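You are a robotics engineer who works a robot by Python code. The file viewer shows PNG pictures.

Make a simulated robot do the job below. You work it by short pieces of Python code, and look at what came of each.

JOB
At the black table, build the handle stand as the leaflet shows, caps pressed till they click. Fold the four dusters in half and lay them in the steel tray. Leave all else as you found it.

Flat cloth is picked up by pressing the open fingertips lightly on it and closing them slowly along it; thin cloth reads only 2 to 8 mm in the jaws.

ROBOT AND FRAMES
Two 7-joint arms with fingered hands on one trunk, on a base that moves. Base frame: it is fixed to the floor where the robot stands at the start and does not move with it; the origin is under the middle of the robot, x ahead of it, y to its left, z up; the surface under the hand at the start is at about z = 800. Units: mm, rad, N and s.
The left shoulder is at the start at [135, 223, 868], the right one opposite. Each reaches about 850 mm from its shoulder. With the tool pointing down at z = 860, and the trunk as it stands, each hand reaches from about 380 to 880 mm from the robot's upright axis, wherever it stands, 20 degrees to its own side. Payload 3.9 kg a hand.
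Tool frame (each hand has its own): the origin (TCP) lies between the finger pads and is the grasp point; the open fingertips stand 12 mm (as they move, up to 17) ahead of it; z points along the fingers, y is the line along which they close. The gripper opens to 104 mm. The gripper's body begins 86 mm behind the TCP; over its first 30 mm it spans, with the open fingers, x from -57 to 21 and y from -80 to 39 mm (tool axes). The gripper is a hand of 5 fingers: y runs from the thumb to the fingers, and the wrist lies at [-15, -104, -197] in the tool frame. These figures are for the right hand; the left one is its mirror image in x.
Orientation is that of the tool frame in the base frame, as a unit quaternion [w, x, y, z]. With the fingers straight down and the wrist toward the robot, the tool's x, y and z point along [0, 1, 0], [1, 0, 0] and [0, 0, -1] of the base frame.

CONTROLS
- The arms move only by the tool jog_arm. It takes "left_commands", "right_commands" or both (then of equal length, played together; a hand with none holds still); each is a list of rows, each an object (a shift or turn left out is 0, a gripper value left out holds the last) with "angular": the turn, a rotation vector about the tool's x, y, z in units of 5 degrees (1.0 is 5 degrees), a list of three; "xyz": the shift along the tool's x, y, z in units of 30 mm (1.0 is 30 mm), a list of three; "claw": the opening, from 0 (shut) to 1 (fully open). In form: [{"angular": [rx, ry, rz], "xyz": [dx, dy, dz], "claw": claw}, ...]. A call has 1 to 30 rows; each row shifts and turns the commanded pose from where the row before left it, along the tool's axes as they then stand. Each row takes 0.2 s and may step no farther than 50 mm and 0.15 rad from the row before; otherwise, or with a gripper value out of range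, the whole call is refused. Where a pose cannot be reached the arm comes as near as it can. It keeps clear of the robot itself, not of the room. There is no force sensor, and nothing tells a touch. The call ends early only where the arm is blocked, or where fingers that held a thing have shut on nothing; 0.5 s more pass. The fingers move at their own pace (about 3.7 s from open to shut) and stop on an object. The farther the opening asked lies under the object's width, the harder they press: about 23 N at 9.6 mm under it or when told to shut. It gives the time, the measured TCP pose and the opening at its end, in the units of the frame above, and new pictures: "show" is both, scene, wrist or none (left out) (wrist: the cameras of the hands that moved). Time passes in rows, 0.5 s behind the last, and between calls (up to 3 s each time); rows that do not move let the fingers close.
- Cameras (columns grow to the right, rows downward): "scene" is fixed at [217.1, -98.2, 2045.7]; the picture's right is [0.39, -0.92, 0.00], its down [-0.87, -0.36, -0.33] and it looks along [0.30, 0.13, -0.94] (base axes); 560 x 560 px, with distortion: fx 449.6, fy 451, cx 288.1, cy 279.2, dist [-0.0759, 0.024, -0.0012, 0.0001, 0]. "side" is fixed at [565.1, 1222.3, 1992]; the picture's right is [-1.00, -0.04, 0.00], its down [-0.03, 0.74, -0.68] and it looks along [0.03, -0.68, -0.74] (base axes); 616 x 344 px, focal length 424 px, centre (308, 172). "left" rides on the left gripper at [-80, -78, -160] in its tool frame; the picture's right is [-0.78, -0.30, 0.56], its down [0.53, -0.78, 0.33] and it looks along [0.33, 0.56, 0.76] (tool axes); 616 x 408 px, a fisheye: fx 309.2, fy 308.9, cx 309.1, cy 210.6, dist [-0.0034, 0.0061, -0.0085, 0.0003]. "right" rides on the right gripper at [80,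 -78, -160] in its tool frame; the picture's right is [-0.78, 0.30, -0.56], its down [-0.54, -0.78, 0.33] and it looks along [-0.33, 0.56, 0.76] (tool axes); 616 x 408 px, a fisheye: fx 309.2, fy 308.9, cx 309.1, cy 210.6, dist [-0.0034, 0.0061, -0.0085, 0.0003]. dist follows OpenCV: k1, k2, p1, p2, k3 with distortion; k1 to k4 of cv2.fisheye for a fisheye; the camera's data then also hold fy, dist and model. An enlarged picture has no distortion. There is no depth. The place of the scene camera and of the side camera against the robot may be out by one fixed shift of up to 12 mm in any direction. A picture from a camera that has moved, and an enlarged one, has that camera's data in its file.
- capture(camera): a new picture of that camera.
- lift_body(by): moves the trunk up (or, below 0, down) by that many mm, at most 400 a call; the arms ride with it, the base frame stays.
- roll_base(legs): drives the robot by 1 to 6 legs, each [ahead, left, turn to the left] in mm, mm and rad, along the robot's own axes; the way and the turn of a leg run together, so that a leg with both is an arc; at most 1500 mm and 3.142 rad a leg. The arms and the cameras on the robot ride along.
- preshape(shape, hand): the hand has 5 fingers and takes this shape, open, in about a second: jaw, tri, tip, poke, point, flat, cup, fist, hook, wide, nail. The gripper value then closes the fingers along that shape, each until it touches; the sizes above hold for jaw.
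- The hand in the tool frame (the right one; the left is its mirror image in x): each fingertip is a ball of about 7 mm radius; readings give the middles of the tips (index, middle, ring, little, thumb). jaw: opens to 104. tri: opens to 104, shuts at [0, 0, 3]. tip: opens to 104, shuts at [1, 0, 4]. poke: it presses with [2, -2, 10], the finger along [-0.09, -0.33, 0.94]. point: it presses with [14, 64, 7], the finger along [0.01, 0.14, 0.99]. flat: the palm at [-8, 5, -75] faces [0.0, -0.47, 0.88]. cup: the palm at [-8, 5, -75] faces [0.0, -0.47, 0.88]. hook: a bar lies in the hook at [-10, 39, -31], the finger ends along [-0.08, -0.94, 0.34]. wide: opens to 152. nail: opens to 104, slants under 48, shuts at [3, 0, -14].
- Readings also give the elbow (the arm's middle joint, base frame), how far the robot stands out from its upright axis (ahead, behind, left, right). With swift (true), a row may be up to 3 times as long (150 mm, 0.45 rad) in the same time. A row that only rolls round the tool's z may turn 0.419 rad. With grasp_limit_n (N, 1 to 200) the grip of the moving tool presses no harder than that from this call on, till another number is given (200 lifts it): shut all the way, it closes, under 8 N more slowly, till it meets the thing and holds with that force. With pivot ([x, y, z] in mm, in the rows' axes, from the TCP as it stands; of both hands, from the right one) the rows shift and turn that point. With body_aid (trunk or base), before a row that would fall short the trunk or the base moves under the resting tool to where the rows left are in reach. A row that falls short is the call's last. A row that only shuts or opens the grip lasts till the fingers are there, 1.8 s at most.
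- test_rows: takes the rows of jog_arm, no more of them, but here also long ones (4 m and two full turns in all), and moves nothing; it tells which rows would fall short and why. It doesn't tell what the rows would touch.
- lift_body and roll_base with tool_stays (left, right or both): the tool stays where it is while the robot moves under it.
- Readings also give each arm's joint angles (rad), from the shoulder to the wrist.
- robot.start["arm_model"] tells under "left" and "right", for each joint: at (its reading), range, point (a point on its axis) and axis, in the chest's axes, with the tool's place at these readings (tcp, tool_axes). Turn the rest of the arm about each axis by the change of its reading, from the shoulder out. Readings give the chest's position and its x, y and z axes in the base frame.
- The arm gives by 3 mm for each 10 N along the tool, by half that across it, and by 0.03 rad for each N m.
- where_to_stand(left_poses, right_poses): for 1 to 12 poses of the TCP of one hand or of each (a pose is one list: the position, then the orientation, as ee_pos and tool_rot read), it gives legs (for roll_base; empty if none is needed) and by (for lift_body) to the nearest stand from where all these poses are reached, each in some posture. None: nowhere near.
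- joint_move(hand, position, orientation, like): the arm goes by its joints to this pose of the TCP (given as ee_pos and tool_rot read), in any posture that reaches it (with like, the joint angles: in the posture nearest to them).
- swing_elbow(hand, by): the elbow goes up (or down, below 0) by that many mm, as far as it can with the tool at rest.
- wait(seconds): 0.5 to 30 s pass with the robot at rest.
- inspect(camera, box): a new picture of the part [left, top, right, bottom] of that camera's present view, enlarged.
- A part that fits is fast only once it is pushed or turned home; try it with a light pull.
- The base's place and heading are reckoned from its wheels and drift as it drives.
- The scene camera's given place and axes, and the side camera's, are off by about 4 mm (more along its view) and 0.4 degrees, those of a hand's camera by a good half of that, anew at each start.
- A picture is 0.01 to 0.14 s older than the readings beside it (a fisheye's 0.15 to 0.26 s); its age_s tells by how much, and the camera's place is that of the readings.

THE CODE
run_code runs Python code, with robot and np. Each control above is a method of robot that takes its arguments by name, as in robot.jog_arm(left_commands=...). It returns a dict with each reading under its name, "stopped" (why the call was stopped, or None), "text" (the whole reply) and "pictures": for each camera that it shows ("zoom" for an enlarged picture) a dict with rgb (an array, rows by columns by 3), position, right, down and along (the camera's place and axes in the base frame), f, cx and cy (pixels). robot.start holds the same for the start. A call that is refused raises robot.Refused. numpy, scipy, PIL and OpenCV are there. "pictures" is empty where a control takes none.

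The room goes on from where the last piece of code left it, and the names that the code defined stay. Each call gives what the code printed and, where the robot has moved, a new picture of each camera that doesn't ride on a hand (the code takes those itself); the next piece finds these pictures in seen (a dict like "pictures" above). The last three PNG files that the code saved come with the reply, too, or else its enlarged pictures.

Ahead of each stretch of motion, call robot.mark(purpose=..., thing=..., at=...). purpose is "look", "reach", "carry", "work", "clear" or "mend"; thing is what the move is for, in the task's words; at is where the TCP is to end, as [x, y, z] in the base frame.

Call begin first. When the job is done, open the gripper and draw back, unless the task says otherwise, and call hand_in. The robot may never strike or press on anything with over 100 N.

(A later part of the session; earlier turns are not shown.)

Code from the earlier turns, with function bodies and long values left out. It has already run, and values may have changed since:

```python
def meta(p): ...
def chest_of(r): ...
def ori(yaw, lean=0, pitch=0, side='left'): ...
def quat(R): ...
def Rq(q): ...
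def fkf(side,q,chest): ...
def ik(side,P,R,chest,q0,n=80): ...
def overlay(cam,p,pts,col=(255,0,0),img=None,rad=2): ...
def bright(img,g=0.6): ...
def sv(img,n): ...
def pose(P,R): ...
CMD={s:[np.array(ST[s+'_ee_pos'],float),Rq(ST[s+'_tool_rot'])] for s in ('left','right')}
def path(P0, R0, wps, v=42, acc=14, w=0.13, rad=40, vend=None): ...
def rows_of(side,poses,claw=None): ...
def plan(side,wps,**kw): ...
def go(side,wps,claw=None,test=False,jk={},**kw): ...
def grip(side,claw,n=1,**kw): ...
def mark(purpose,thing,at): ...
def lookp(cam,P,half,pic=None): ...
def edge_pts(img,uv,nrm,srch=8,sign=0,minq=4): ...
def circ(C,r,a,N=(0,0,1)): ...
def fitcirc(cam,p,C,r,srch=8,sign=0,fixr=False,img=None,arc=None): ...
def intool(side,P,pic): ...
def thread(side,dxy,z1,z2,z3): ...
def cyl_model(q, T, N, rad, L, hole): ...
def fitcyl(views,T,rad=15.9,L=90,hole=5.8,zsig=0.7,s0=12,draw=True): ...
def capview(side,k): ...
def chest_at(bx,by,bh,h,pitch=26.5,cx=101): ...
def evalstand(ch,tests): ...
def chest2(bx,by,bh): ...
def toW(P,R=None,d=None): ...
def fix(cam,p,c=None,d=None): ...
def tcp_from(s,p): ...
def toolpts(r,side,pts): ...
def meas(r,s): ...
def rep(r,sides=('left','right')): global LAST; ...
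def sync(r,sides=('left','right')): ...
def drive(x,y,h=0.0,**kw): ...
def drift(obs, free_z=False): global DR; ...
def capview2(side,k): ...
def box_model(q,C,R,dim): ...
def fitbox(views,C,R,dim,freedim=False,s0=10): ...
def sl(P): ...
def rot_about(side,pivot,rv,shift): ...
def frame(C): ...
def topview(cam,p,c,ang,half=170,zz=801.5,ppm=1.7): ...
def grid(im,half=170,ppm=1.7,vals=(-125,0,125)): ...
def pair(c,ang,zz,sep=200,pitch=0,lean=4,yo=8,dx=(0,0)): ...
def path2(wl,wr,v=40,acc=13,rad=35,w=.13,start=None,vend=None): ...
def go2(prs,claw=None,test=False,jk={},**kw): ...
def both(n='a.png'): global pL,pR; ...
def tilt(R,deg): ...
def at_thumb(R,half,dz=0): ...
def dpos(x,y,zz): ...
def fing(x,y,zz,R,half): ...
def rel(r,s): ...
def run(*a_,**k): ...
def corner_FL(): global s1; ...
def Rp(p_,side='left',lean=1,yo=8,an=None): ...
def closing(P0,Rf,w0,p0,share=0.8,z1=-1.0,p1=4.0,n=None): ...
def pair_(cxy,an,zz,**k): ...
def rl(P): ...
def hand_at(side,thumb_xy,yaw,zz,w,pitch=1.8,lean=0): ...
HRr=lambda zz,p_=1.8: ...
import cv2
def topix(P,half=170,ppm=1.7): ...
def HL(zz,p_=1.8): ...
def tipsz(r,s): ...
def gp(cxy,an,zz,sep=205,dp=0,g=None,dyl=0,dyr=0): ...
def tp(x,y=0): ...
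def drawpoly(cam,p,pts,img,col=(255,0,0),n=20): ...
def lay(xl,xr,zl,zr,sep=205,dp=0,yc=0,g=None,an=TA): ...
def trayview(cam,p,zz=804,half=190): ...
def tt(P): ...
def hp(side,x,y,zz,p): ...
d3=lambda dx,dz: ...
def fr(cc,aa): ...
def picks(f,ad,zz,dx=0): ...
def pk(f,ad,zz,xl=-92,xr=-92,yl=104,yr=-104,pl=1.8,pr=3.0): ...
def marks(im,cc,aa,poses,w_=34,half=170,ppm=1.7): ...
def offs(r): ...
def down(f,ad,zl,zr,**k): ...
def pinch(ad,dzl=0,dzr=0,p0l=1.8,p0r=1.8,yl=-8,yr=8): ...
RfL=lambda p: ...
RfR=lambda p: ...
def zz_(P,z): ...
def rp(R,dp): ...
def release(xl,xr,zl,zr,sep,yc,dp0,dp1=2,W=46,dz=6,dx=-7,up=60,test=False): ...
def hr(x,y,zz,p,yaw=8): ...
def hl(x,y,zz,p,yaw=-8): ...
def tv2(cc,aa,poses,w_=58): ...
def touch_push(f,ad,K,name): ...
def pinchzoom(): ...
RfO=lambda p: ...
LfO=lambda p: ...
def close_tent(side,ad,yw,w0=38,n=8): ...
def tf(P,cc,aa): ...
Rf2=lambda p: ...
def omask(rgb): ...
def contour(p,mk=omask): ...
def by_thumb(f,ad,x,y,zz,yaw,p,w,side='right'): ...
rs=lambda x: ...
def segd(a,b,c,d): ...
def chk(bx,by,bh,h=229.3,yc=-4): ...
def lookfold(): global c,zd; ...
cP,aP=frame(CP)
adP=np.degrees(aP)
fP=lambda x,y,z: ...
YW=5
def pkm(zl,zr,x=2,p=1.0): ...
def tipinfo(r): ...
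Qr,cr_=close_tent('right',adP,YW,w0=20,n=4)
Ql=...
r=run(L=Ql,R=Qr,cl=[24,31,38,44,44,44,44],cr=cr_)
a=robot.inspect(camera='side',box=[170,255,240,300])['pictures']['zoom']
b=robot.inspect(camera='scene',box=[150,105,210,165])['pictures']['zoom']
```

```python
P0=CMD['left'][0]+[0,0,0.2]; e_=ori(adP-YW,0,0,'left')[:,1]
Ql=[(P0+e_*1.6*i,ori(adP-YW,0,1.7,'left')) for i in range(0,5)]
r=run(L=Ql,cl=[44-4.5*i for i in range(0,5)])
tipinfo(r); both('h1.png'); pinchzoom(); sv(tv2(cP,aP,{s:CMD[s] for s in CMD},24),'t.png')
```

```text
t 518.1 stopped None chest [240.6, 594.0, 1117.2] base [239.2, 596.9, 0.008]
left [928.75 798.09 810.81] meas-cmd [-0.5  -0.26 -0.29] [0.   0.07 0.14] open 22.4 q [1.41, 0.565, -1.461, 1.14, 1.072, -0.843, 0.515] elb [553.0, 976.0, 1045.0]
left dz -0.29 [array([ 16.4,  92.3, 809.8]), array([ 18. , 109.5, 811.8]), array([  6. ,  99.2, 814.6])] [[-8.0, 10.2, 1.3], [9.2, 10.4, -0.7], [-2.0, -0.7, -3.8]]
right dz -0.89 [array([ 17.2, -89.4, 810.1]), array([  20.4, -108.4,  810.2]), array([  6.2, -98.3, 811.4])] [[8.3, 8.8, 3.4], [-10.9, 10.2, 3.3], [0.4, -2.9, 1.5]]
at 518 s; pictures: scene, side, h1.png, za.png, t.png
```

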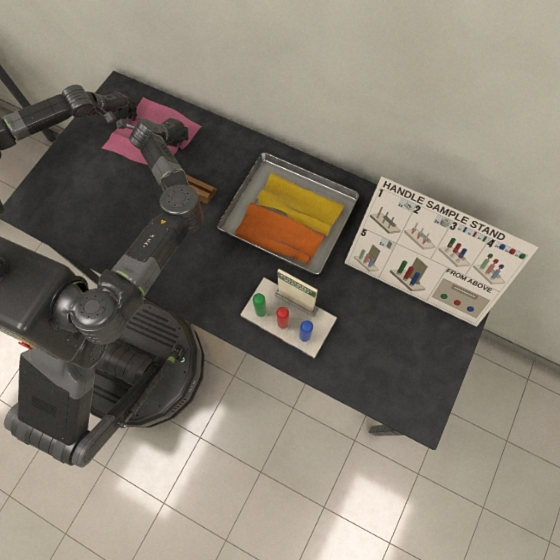

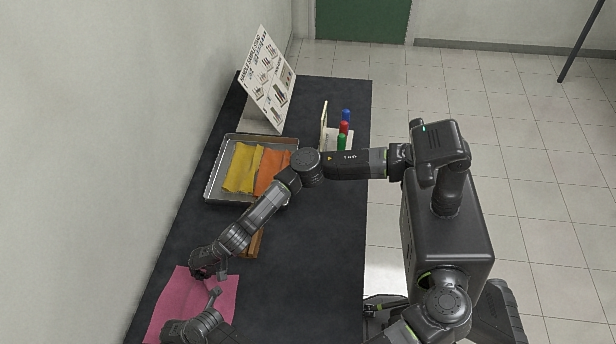

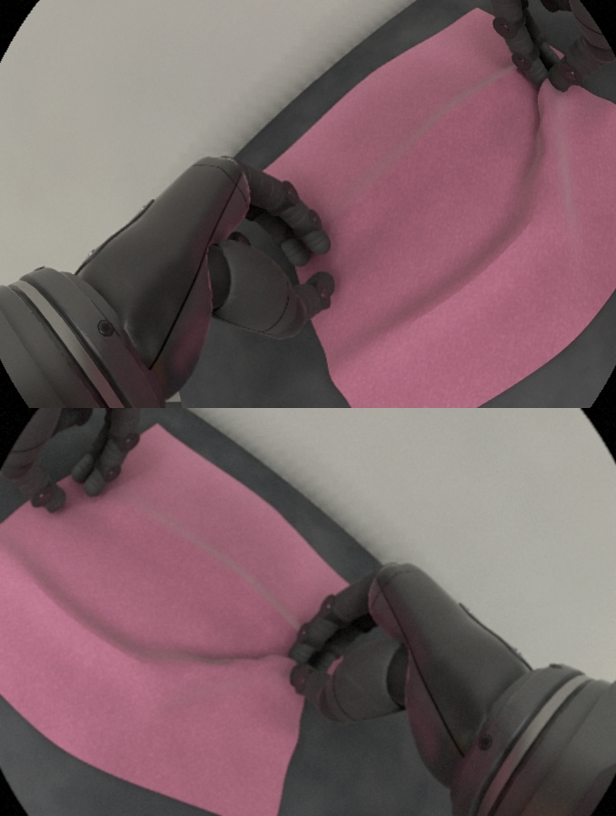

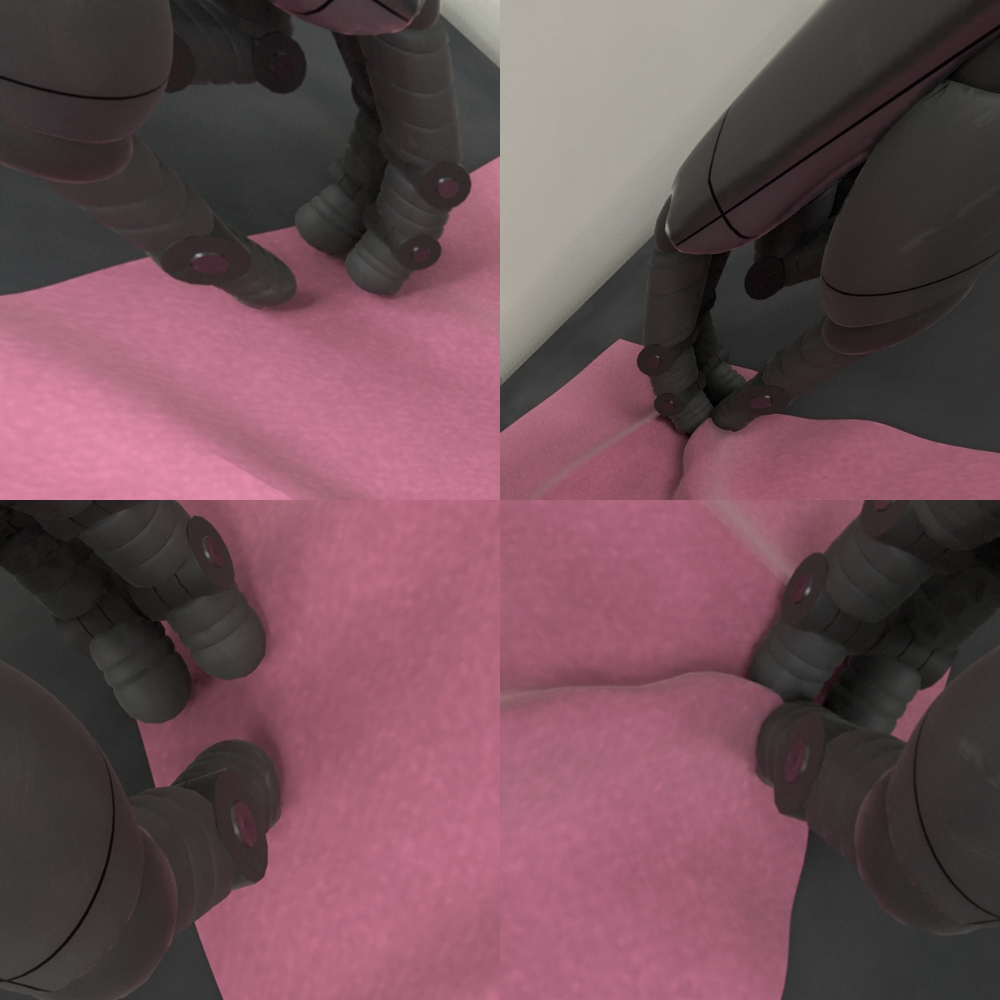

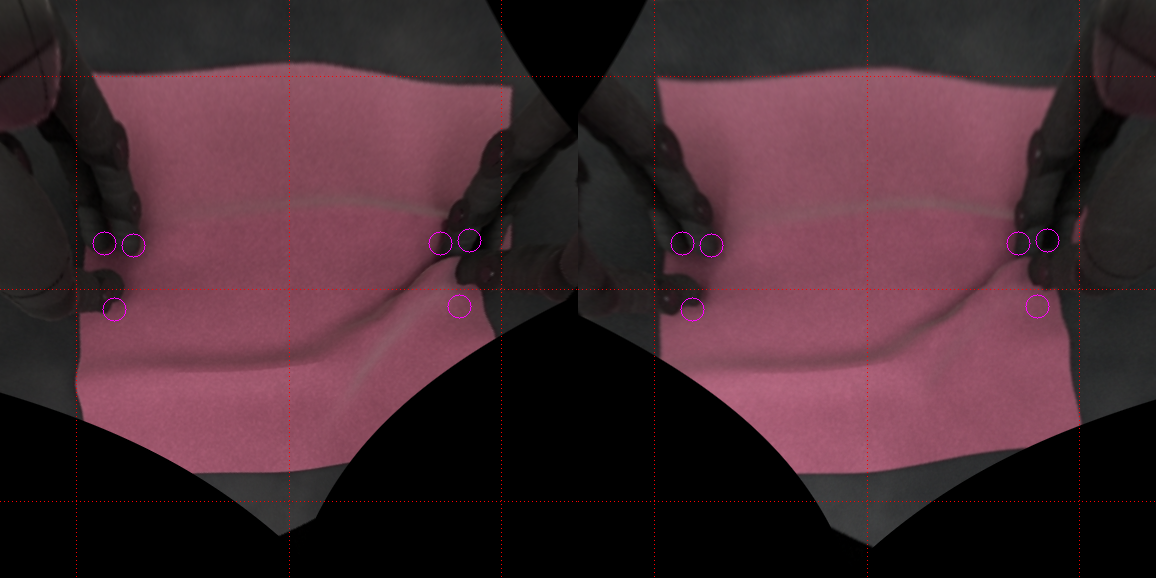

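```python
PR,RR=CMD['right']; xr,yr=tf(PR,cP,aP)[:2]; print(xr,yr)
mark('mend','pink duster',fP(1,102,813))
Qr=[(fP(x_,y_,z_),RR) for x_,y_,z_ in((xr,yr,817),(xr-1,yr,822),(xr-3,yr,829),(xr-5,yr,836),(xr-7,yr,842),(xr-8,yr,846))]
Ql=[(fP(x_,102,z_),ori(adP-YW,0,2.0,'left')) for x_,z_ in((7,816),(6,821),(4,824),(2,825),(1,825),(1,824))]
r=run(L=Ql,R=Qr,cl=[26,28,34,40,44,44],cr=0)
tipinfo(r); both('h1.png'); pinchzoom(); sv(tv2(cP,aP,{s:CMD[s] for s in CMD},44),'t.png')
```

```text
9.0 -98.4
t 519.1 stopped stopped in row 1 (left hand): the held thing left the tool; the commanded pose is now the measured one chest [240.4, 593.7, 1117.4] base [239.3, 596.9, 0.008]
left [928.94 797.59 813.61] meas-cmd [  5.98  -1.99 -10.39] [0.05 0.2  0.14] open 26.1 q [1.414, 0.565, -1.459, 1.143, 1.072, -0.845, 0.515] elb [553.0, 977.0, 1046.0]
right [909.62 598.82 814.91] meas-cmd [  7.72  -1.47 -31.09] [0.19 0.24 0.13] open 5.3 q [1.492, 0.124, -1.635, 1.058, -2.321, 1.068, -1.953] elb [601.0, 351.0, 1058.0]
left dz 0.0 [array([ 26.9,  88.8, 810.7]), array([ 27.8, 107.7, 810.6]), array([-13.9, 101.9, 809.5])] [[-10.2, 20.6, 3.6], [8.7, 19.9, 3.6], [-0.5, -21.2, 3.4]]
right dz -31.09 [array([ 17., -90., 812.]), array([  20.2, -108.1,  811.3]), array([  6. , -98.9, 813.3])] [[8.3, 8.8, 3.4], [-10.1, 10.4, 4.1], [0.4, -2.9, 1.5]]
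at 519 s; pictures: scene, side, h1.png, za.png, t.png
```

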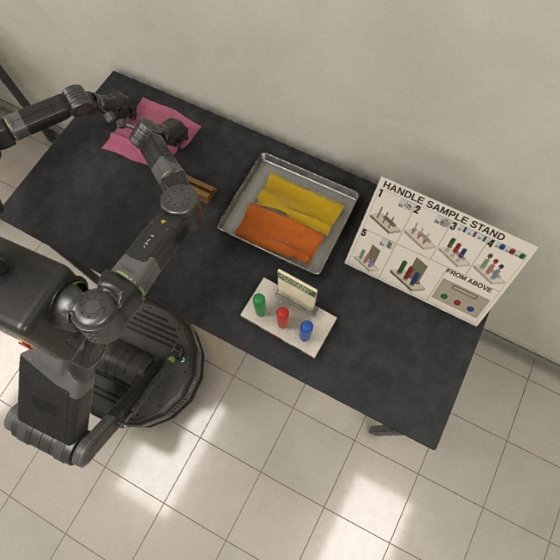

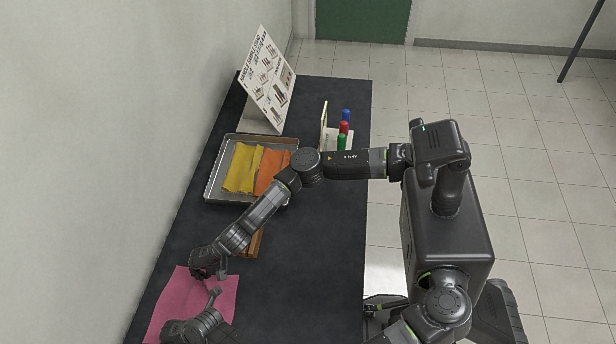

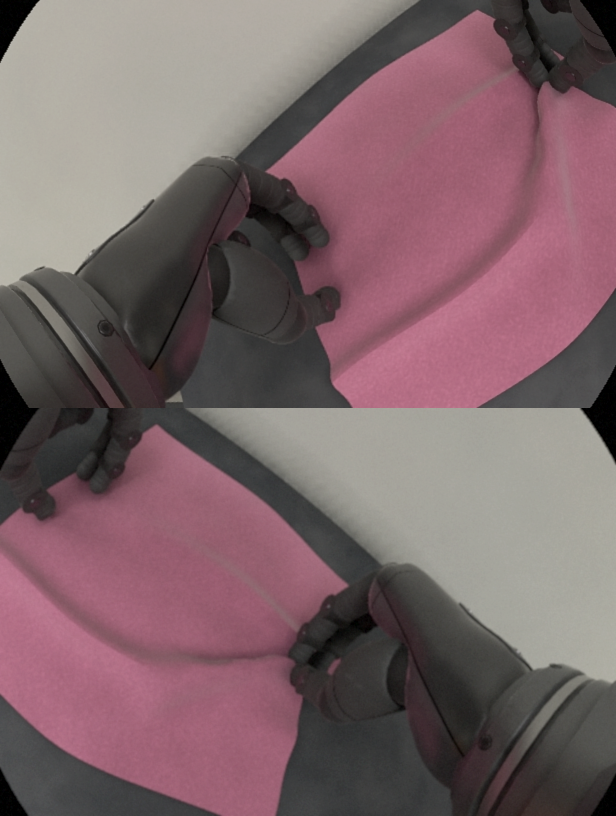

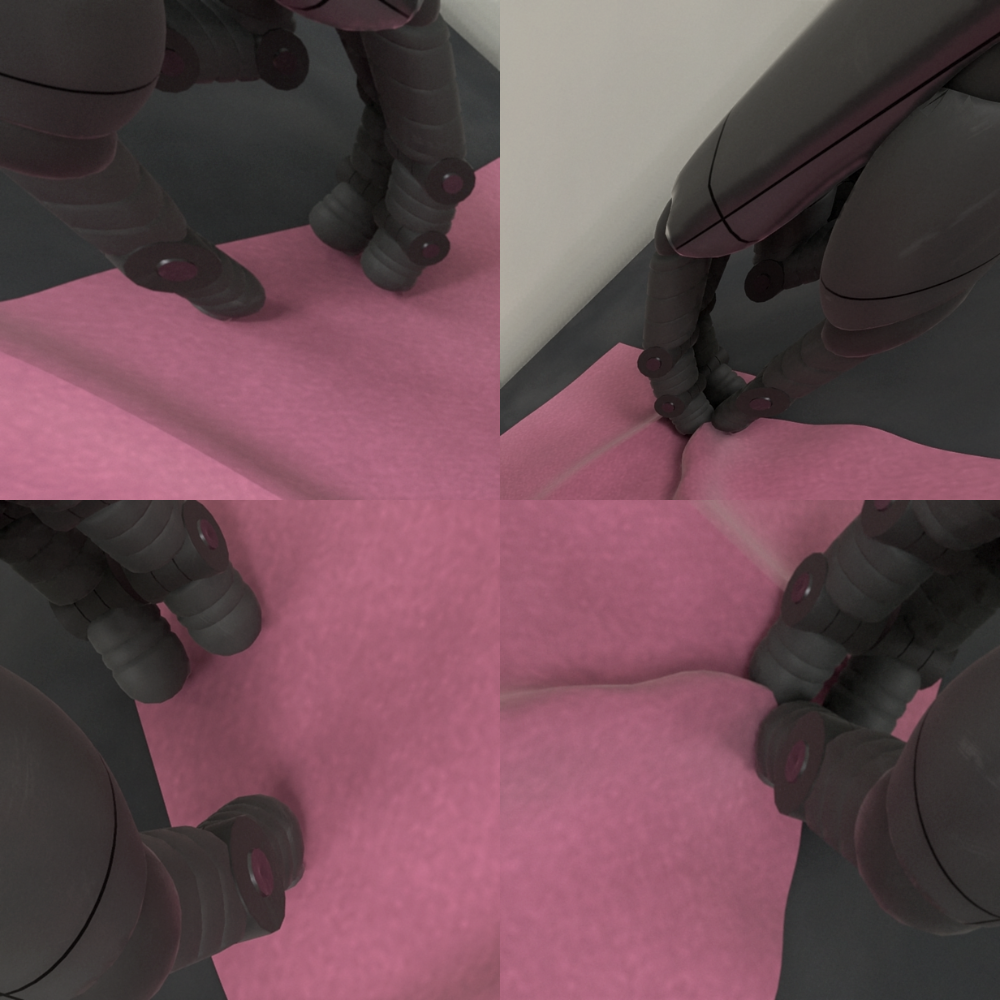

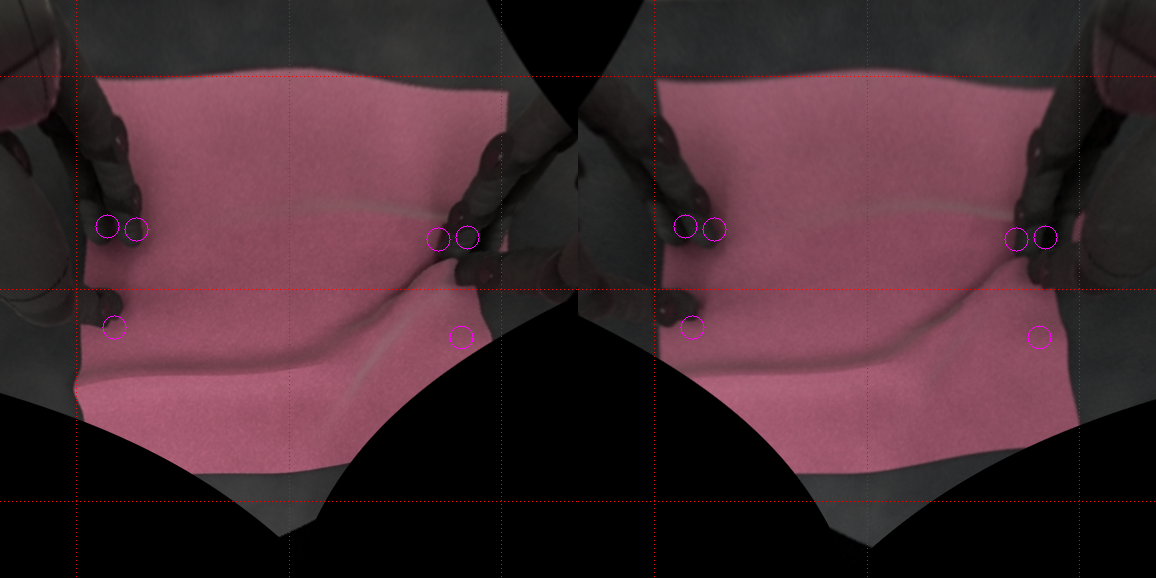

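```python
CMD['right']=[meas(r,'right')[0]+[0.3,0.4,1.2],RR]
r=run(L=Ql[1:],R=Qr[1:],cl=[28,34,40,44,44],cr=0)
tipinfo(r); both('h1.png'); pinchzoom(); sv(tv2(cP,aP,{s:CMD[s] for s in CMD},44),'t.png')
```

```text
t 520.8 stopped None chest [240.4, 593.9, 1117.3] base [239.2, 596.9, 0.008]
left [923.05 799.6  824.61] meas-cmd [0.08 0.02 0.61] [0.05 0.2  0.14] open 42.6 q [1.424, 0.593, -1.45, 1.192, 1.066, -0.871, 0.532] elb [550.0, 985.0, 1050.0]
right [901.42 600.04 845.01] meas-cmd [-0.48 -0.25 -0.99] [0.19 0.24 0.13] open 5.3 q [1.541, 0.152, -1.62, 1.14, -2.295, 1.131, -1.941] elb [603.0, 342.0, 1074.0]
left dz 0.61 [array([ 29.8,  90.6, 821.4]), array([ 30.7, 108.2, 821.5]), array([-29.2, 105.5, 820.8])] [[-9.0, 29.5, 4.1], [8.6, 28.9, 4.0], [0.9, -30.6, 2.9]]
right dz -0.99 [array([  8.7, -89.6, 842.1]), array([  10.8, -108.4,  843. ]), array([ -2.3, -98.5, 843.4])] [[8.3, 8.8, 3.4], [-10.6, 9.2, 2.4], [0.4, -2.9, 1.5]]
at 521 s; pictures: scene, side, h1.png, za.png, t.png
```

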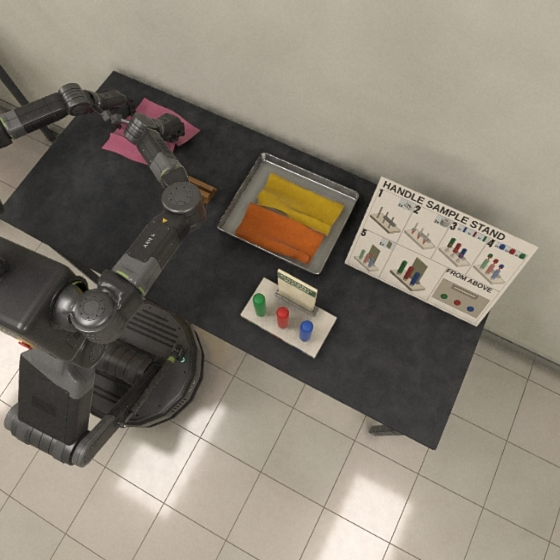

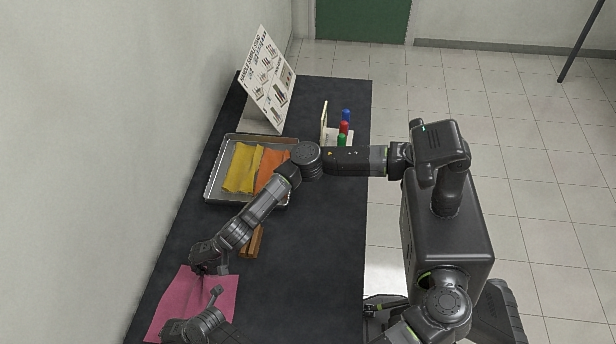

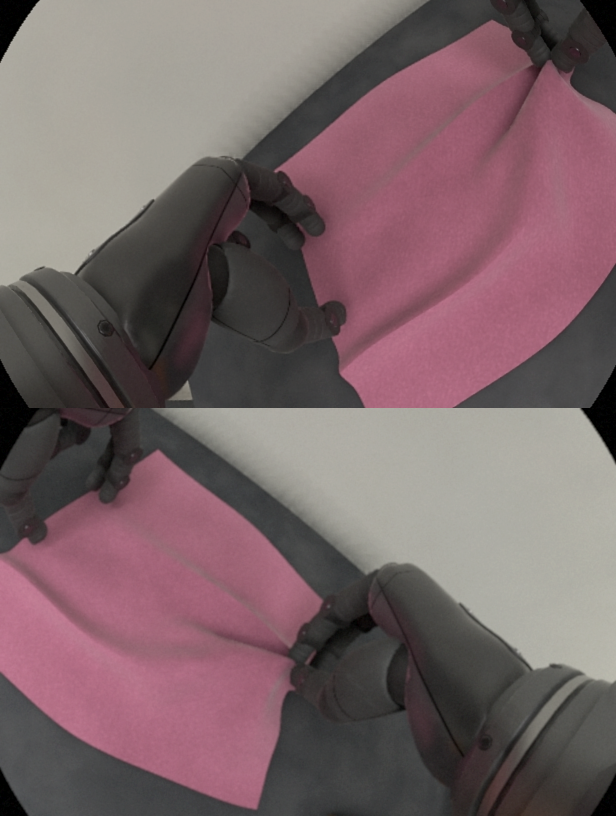

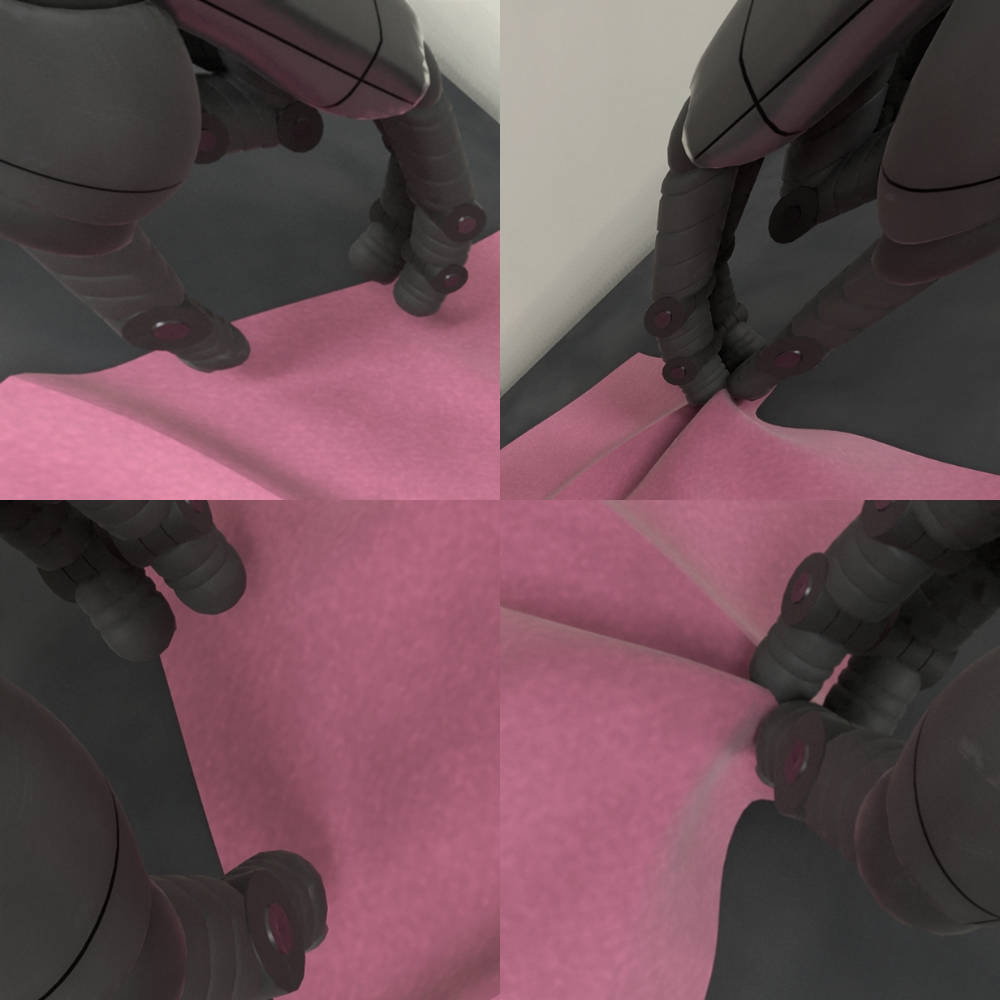

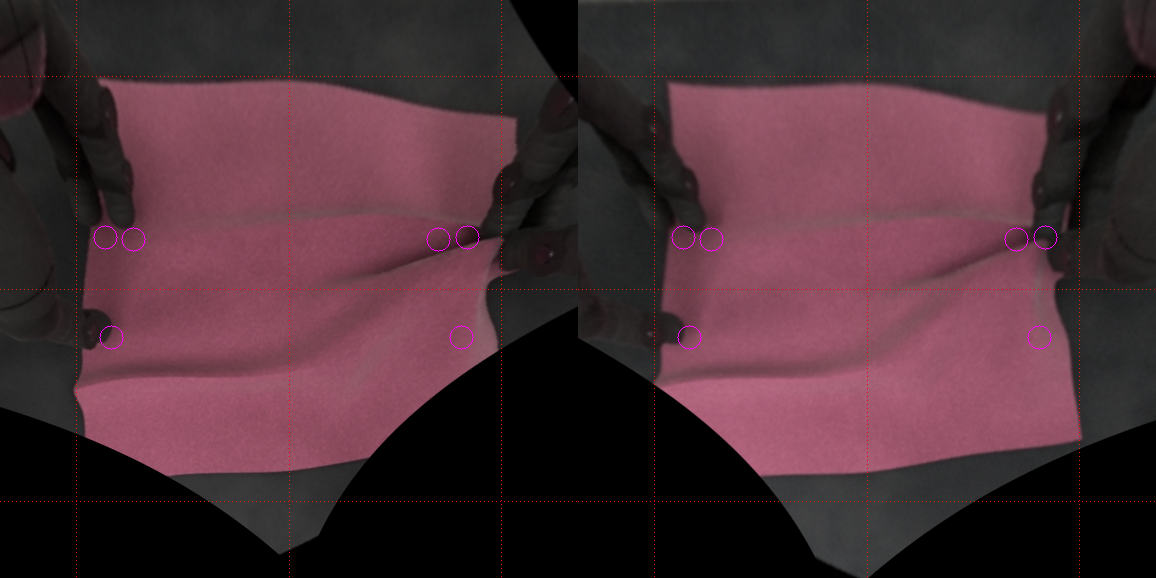

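```python
YL=-7
Ql=[(fP(x_,y_,z_),ori(adP+YL,0,1.8,'left')) for x_,y_,z_ in((-1,100,820),(-3,98.5,816),(-3,98,813.5),(-3,98,812.2))]
r=run(L=Ql,cl=44)
d_=(meas(r,'left')[0]-CMD['left'][0])[2]-0.6; print('load',d_); tipinfo(r)
P0=CMD['left'][0]+[0,0,np.clip(d_-1.1,-.7,.7)]; e_=ori(adP+YL,0,0,'left')[:,1]
Ql=[(P0+e_*2*i,ori(adP+YL,0,1.8,'left')) for i in range(1,6)]
r=run(L=Ql,cl=[44-4*i for i in range(1,6)])
tipinfo(r); both('h1.png'); pinchzoom(); sv(tv2(cP,aP,{s:CMD[s] for s in CMD},24),'t.png')
```

```text
t 522.0 stopped None chest [239.9, 593.8, 1117.4] base [239.2, 596.9, 0.008]
left [918.44 796.11 813.61] meas-cmd [-0.13  0.09  1.41] [-0.12  0.02  0.19] open 42.9 q [1.403, 0.595, -1.45, 1.196, 1.075, -0.846, 0.496] elb [548.0, 985.0, 1044.0]
load 0.8101376620284327
left dz 1.41 [array([ 25.2,  85.6, 810.5]), array([ 26.7, 103.1, 810.5]), array([-33.3, 102.6, 809.7])] [[-9.0, 29.5, 4.1], [8.6, 28.9, 4.0], [0.9, -30.6, 2.9]]
right dz -0.99 [array([  8.5, -89.8, 842.1]), array([  10.6, -108.5,  843. ]), array([ -2.5, -98.7, 843.4])] [[8.3, 8.8, 3.4], [-10.6, 9.2, 2.4], [0.4, -2.9, 1.5]]
t 523.5 stopped None chest [240.3, 593.8, 1117.4] base [239.2, 596.9, 0.008]
left [928.44 793.79 812.91] meas-cmd [0.13 0.02 1.  ] [-0.12  0.02  0.19] open 22.4 q [1.405, 0.562, -1.443, 1.136, 1.093, -0.838, 0.461] elb [553.0, 976.0, 1043.0]
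left dz 1.0 [array([ 25.2,  86. , 809.7]), array([ 25.8, 103.3, 809.6]), array([-11. ,  98.6, 809.8])] [[-8.6, 19.1, 3.8], [8.7, 17.8, 3.9], [-0.3, -18.2, 2.5]]
right dz -1.09 [array([  8.7, -89.8, 842. ]), array([  10.8, -108.6,  842.9]), array([ -2.3, -98.7, 843.3])] [[8.3, 8.8, 3.4], [-10.6, 9.2, 2.4], [0.4, -2.9, 1.5]]
at 524 s; pictures: scene, side, h1.png, za.png, t.png
```

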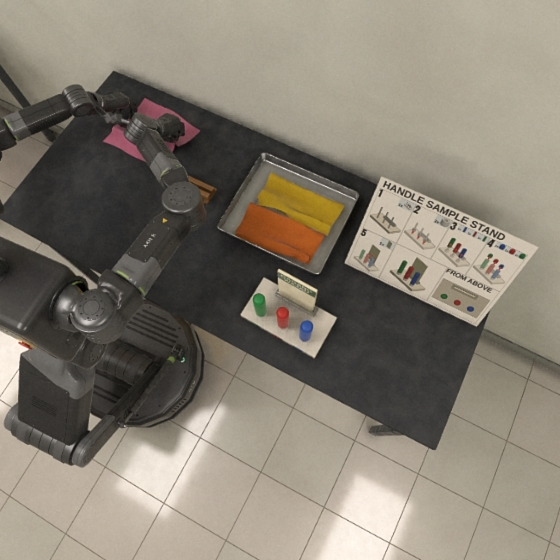

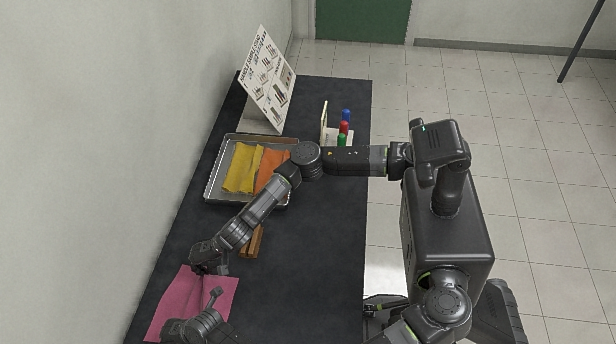

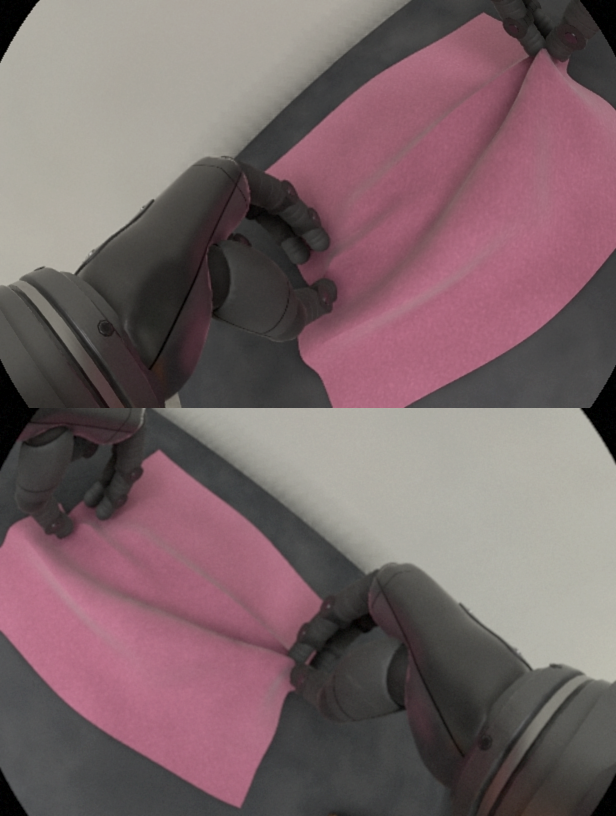

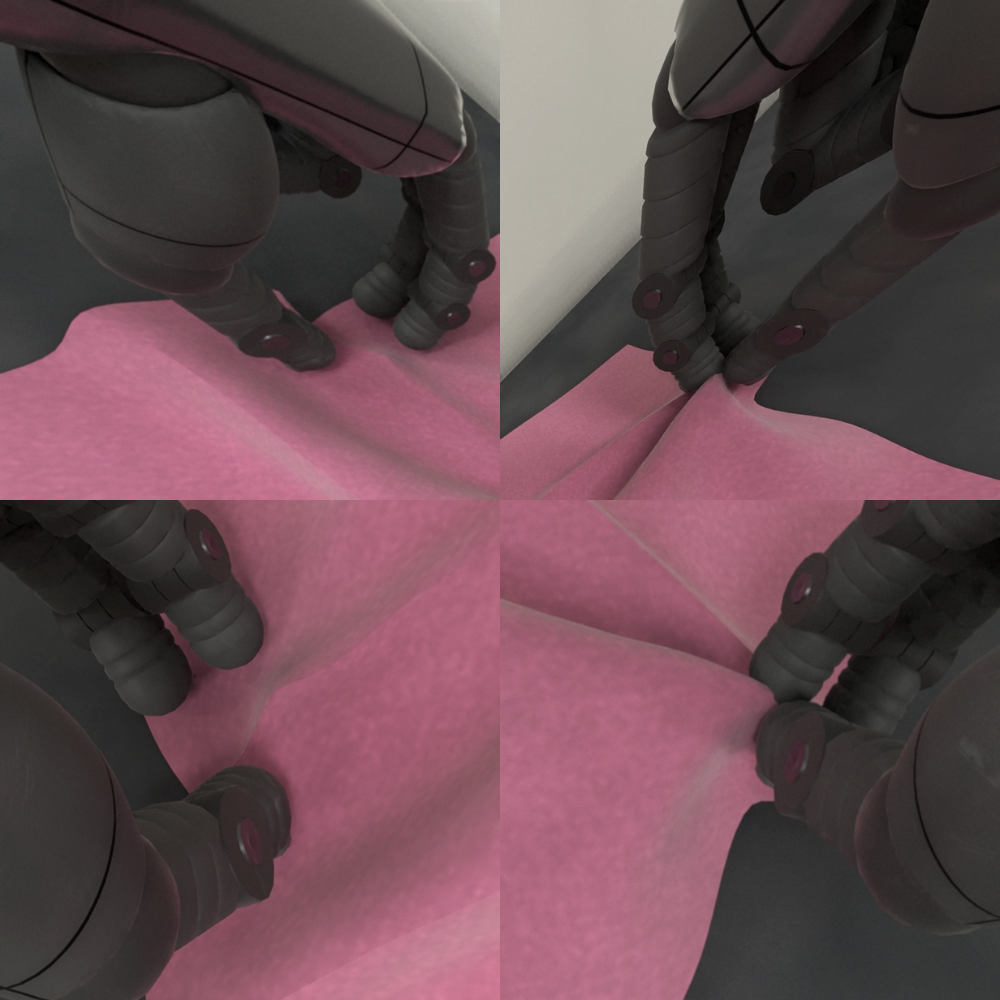

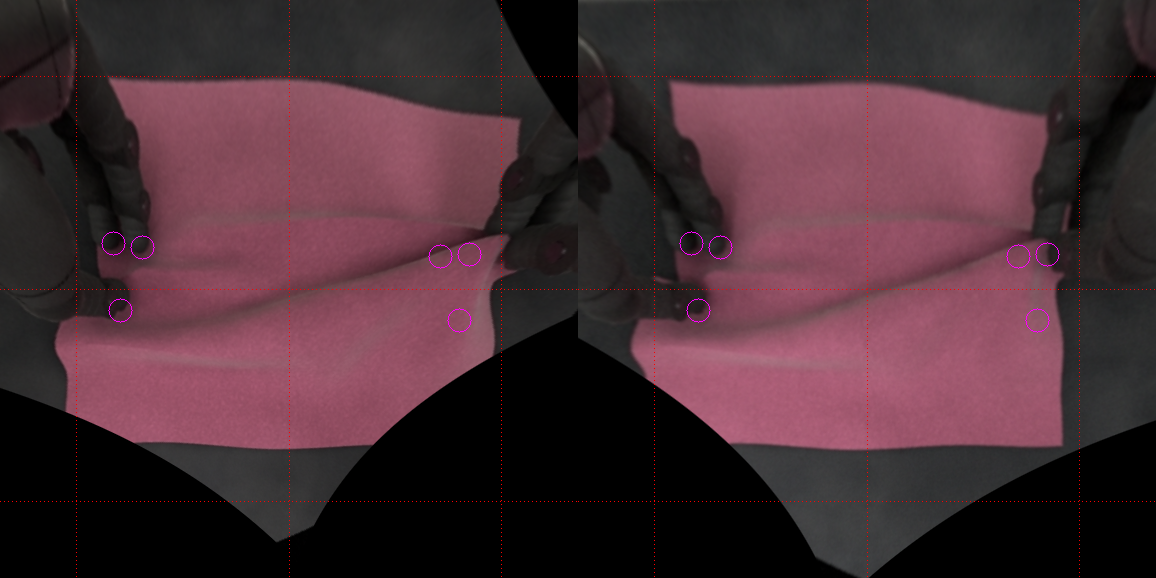

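```python
a=robot.inspect(camera='right',box=[35,75,125,145])['pictures']['zoom']
b=robot.inspect(camera='left',box=[275,225,355,325])['pictures']['zoom']
c=robot.inspect(camera='scene',box=[95,100,155,160])['pictures']['zoom']
sv(np.hstack([rs(a),rs(b)]),'z1.png'); sv(bright(c['rgb'],.8),'z2.png')
```

```text
at 524 s; pictures: z1.png, z2.png
```

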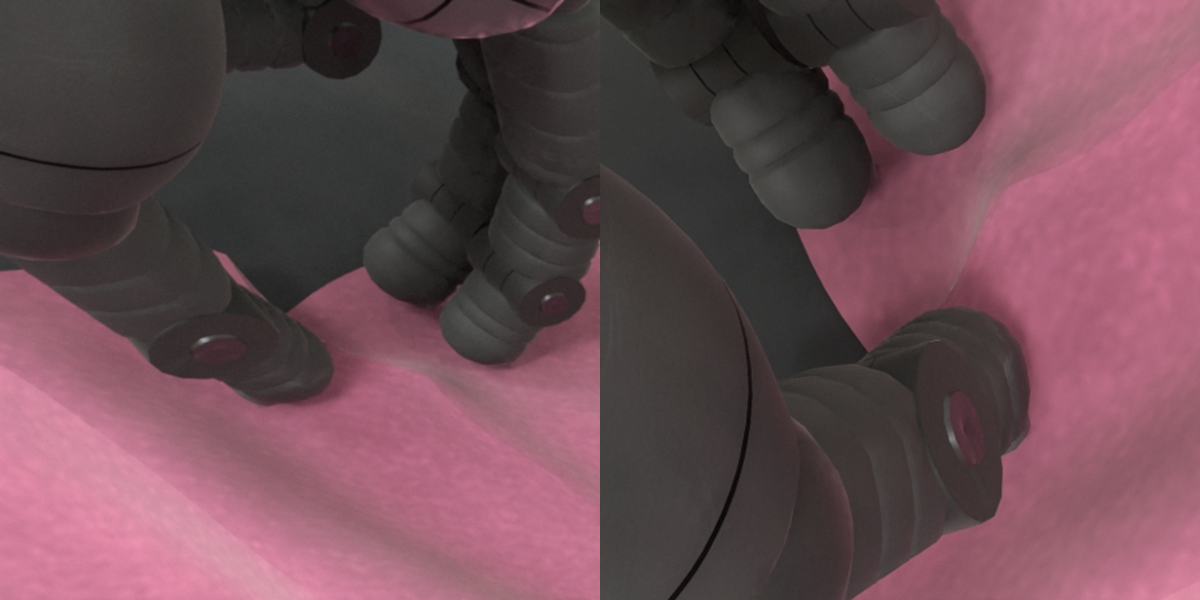

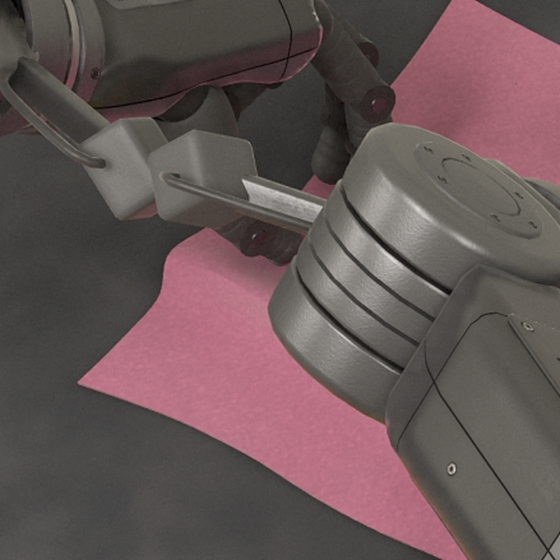

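```python
P0=CMD['left'][0].copy()
Ql=[(P0+e_*1.0*i+[0,0,z_],ori(adP+YL,0,1.8,'left')) for i,z_ in zip(range(1,4),(0,0,0.2))]
r=run(L=Ql,cl=[20,16,13])
tipinfo(r)
a=robot.inspect(camera='right',box=[35,75,125,145])['pictures']['zoom']
b=robot.inspect(camera='left',box=[275,225,355,325])['pictures']['zoom']
sv(np.hstack([rs(a),rs(b)]),'z1.png')
```

```text
t 525.4 stopped None chest [240.2, 593.8, 1117.4] base [239.2, 596.9, 0.008]
left [930.94 793.29 812.41] meas-cmd [-0.3  0.2  0.3] [-0.12  0.02  0.19] open 11.6 q [1.405, 0.553, -1.442, 1.119, 1.098, -0.836, 0.45] elb [555.0, 973.0, 1043.0]
left dz 0.3 [array([ 20.9,  86.7, 810.3]), array([ 20.7, 104. , 809.6]), array([  2.3,  96.7, 810.8])] [[-8.4, 12.4, 2.5], [8.7, 10.1, 3.1], [-0.7, -7.3, 1.4]]
right dz -1.09 [array([  8.6, -89.6, 842. ]), array([  10.7, -108.4,  842.9]), array([ -2.4, -98.5, 843.3])] [[8.3, 8.8, 3.4], [-10.6, 9.2, 2.4], [0.4, -2.9, 1.5]]
at 525 s; pictures: scene, side, z1.png
```

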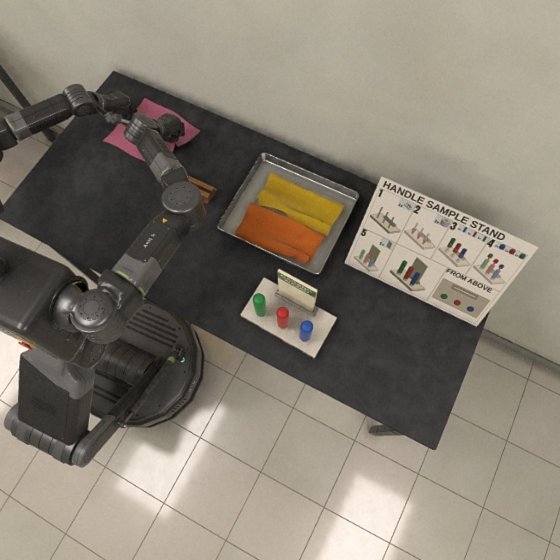

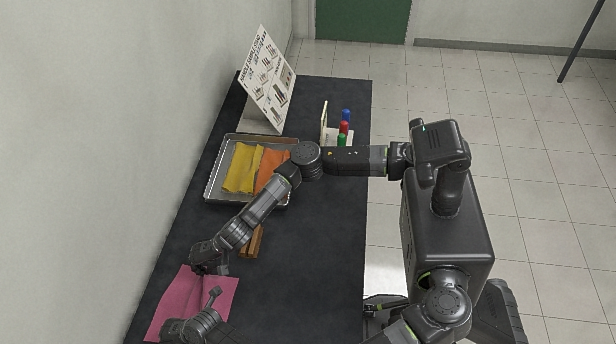

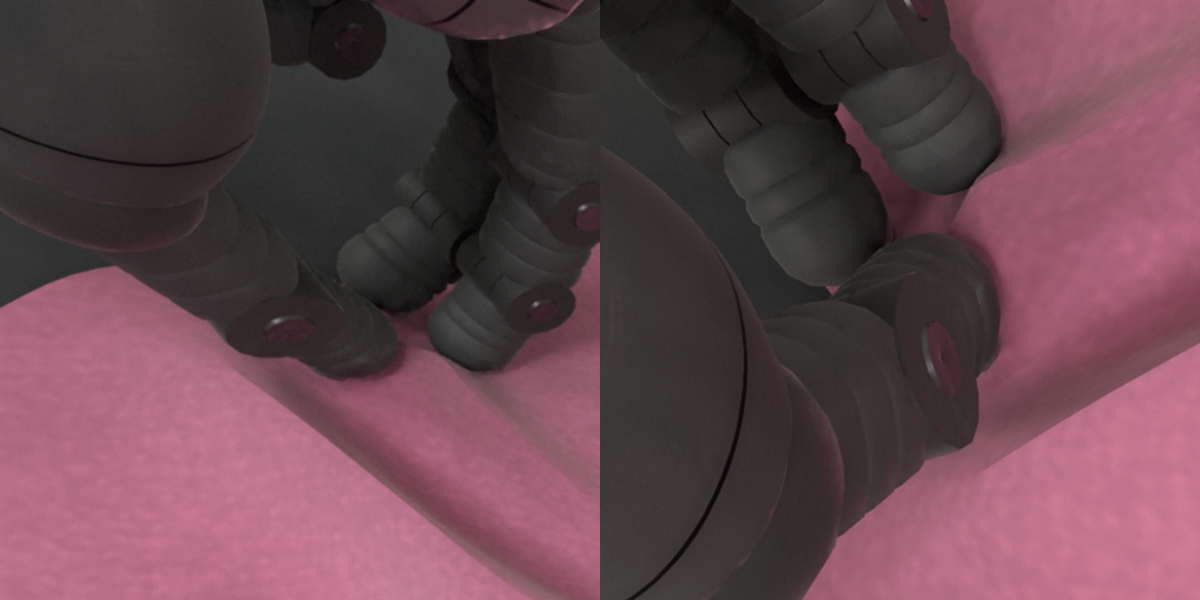

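```python
both('h1.png'); sv(tv2(cP,aP,{s:CMD[s] for s in CMD},12),'t.png')
c=robot.inspect(camera='scene',box=[95,90,205,190])['pictures']['zoom']; sv(np.hstack([bright(c['rgb'],.8),cv2.resize(grid(topview('scene',c,cP,aP)),(560,560))]),'z2.png')
```

```text
at 525 s; pictures: h1.png, t.png, z2.png
```

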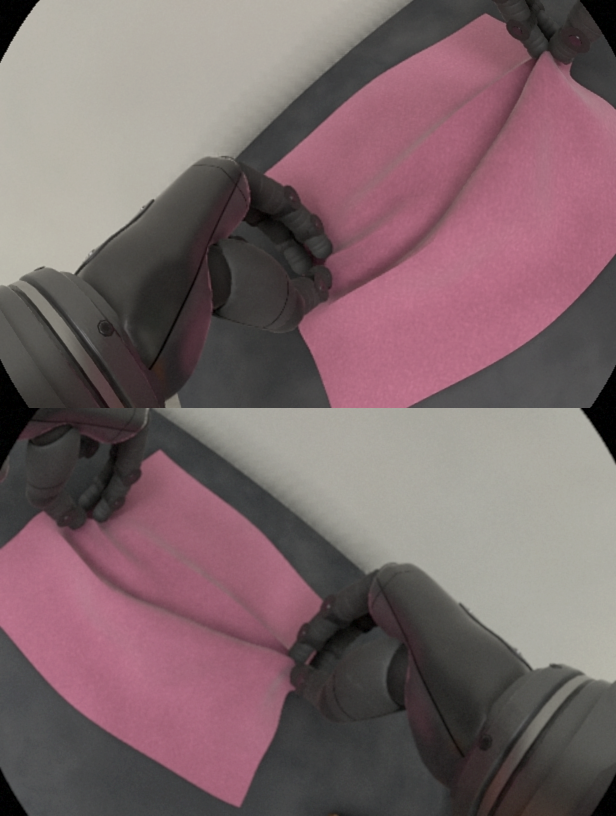

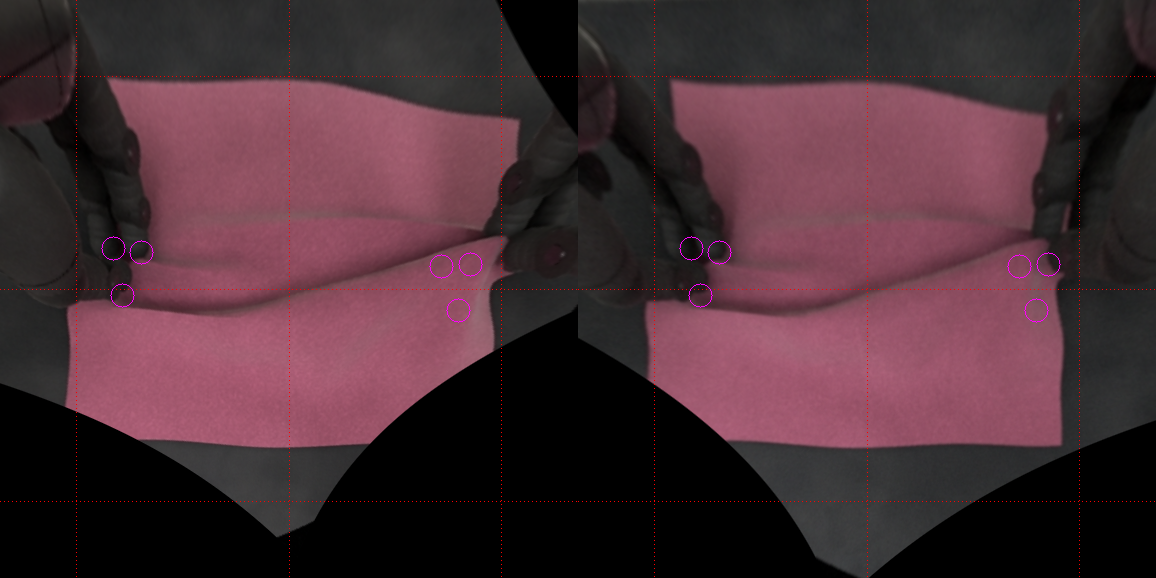

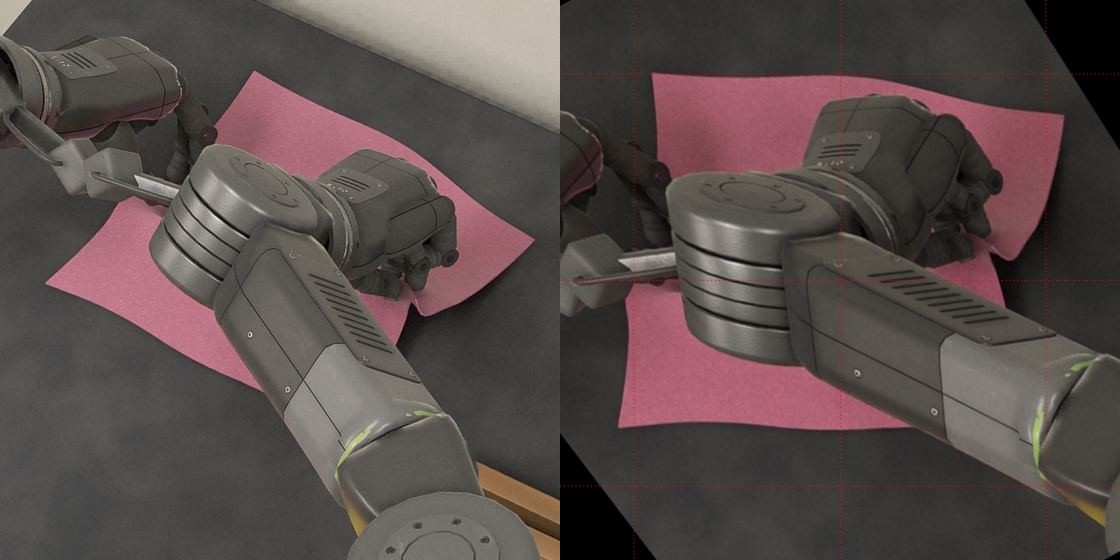

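```python
RLp=lambda p_: ori(adP+YL,0,p_,'left')
mark('mend','pink duster',fP(-80,97,813))
wp=[(fP(10,96,822),RLp(2)),(fP(5,98,838),RLp(3)),(fP(-20,104,842),RLp(4)),(fP(-44,110,834),RLp(4)),(fP(-50,111,822),RLp(4)),(fP(-50,111,815.5),RLp(4)),(fP(-50,111,812.6),RLp(4))]
r=run(L=wp,cl=13)
if r['stopped']:
    print('again'); r=run(L=wp[1:],cl=13)
tipinfo(r)
d_=(meas(r,'left')[0]-CMD['left'][0])[2]-0.6; z_=812.6+np.clip(d_-1.2,-1,1)
wp=[(fP(-50-31*f,111-14*f,z_),RLp(4)) for f in (0.08,.25,.45,.65,.85,1)]
r=run(L=wp,cl=13); tipinfo(r)
both('h1.png'); sv(tv2(cP,aP,{s:CMD[s] for s in CMD},12),'t.png')
```

```text
t 527.3 stopped None chest [239.5, 594.0, 1117.4] base [239.2, 596.9, 0.008]
left [873.17 813.98 814.01] meas-cmd [-0.03  0.09  1.41] [0.04 0.   0.19] open 14.5 q [1.365, 0.766, -1.457, 1.471, 0.953, -0.841, 0.653] elb [513.0, 1031.0, 1044.0]
left dz 1.41 [array([-36.3, 101.1, 810.8]), array([-35. , 118.4, 811.5]), array([-65.1, 112.6, 809.4])] [[-8.3, 14.6, 4.2], [9.1, 13.8, 3.5], [-0.3, -15.4, 3.5]]
right dz -0.79 [array([  8.3, -89.8, 842.3]), array([  10.4, -108.6,  843.2]), array([ -2.7, -98.7, 843.6])] [[8.3, 8.8, 3.4], [-10.6, 9.2, 2.4], [0.4, -2.9, 1.5]]
t 528.8 stopped None chest [239.8, 594.1, 1117.3] base [239.3, 596.9, 0.008]
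left [842.05 803.73 814.21] meas-cmd [1.16 0.51 2.  ] [-0.05 -0.07  0.1 ] open 13.9 q [1.339, 0.82, -1.449, 1.623, 0.867, -0.892, 0.764] elb [500.0, 1044.0, 1041.0]
left dz 2.0 [array([-66.1,  87.6, 811.1]), array([-64.9, 105. , 811.7]), array([-94.9,  99.1, 809.6])] [[-8.3, 14.6, 4.2], [9.1, 13.8, 3.5], [-0.3, -15.4, 3.5]]
right dz -1.09 [array([  8.6, -89.8, 842. ]), array([  10.7, -108.6,  842.9]), array([ -2.4, -98.7, 843.3])] [[8.3, 8.8, 3.4], [-10.6, 9.2, 2.4], [0.4, -2.9, 1.5]]
at 529 s; pictures: scene, side, h1.png, t.png
```

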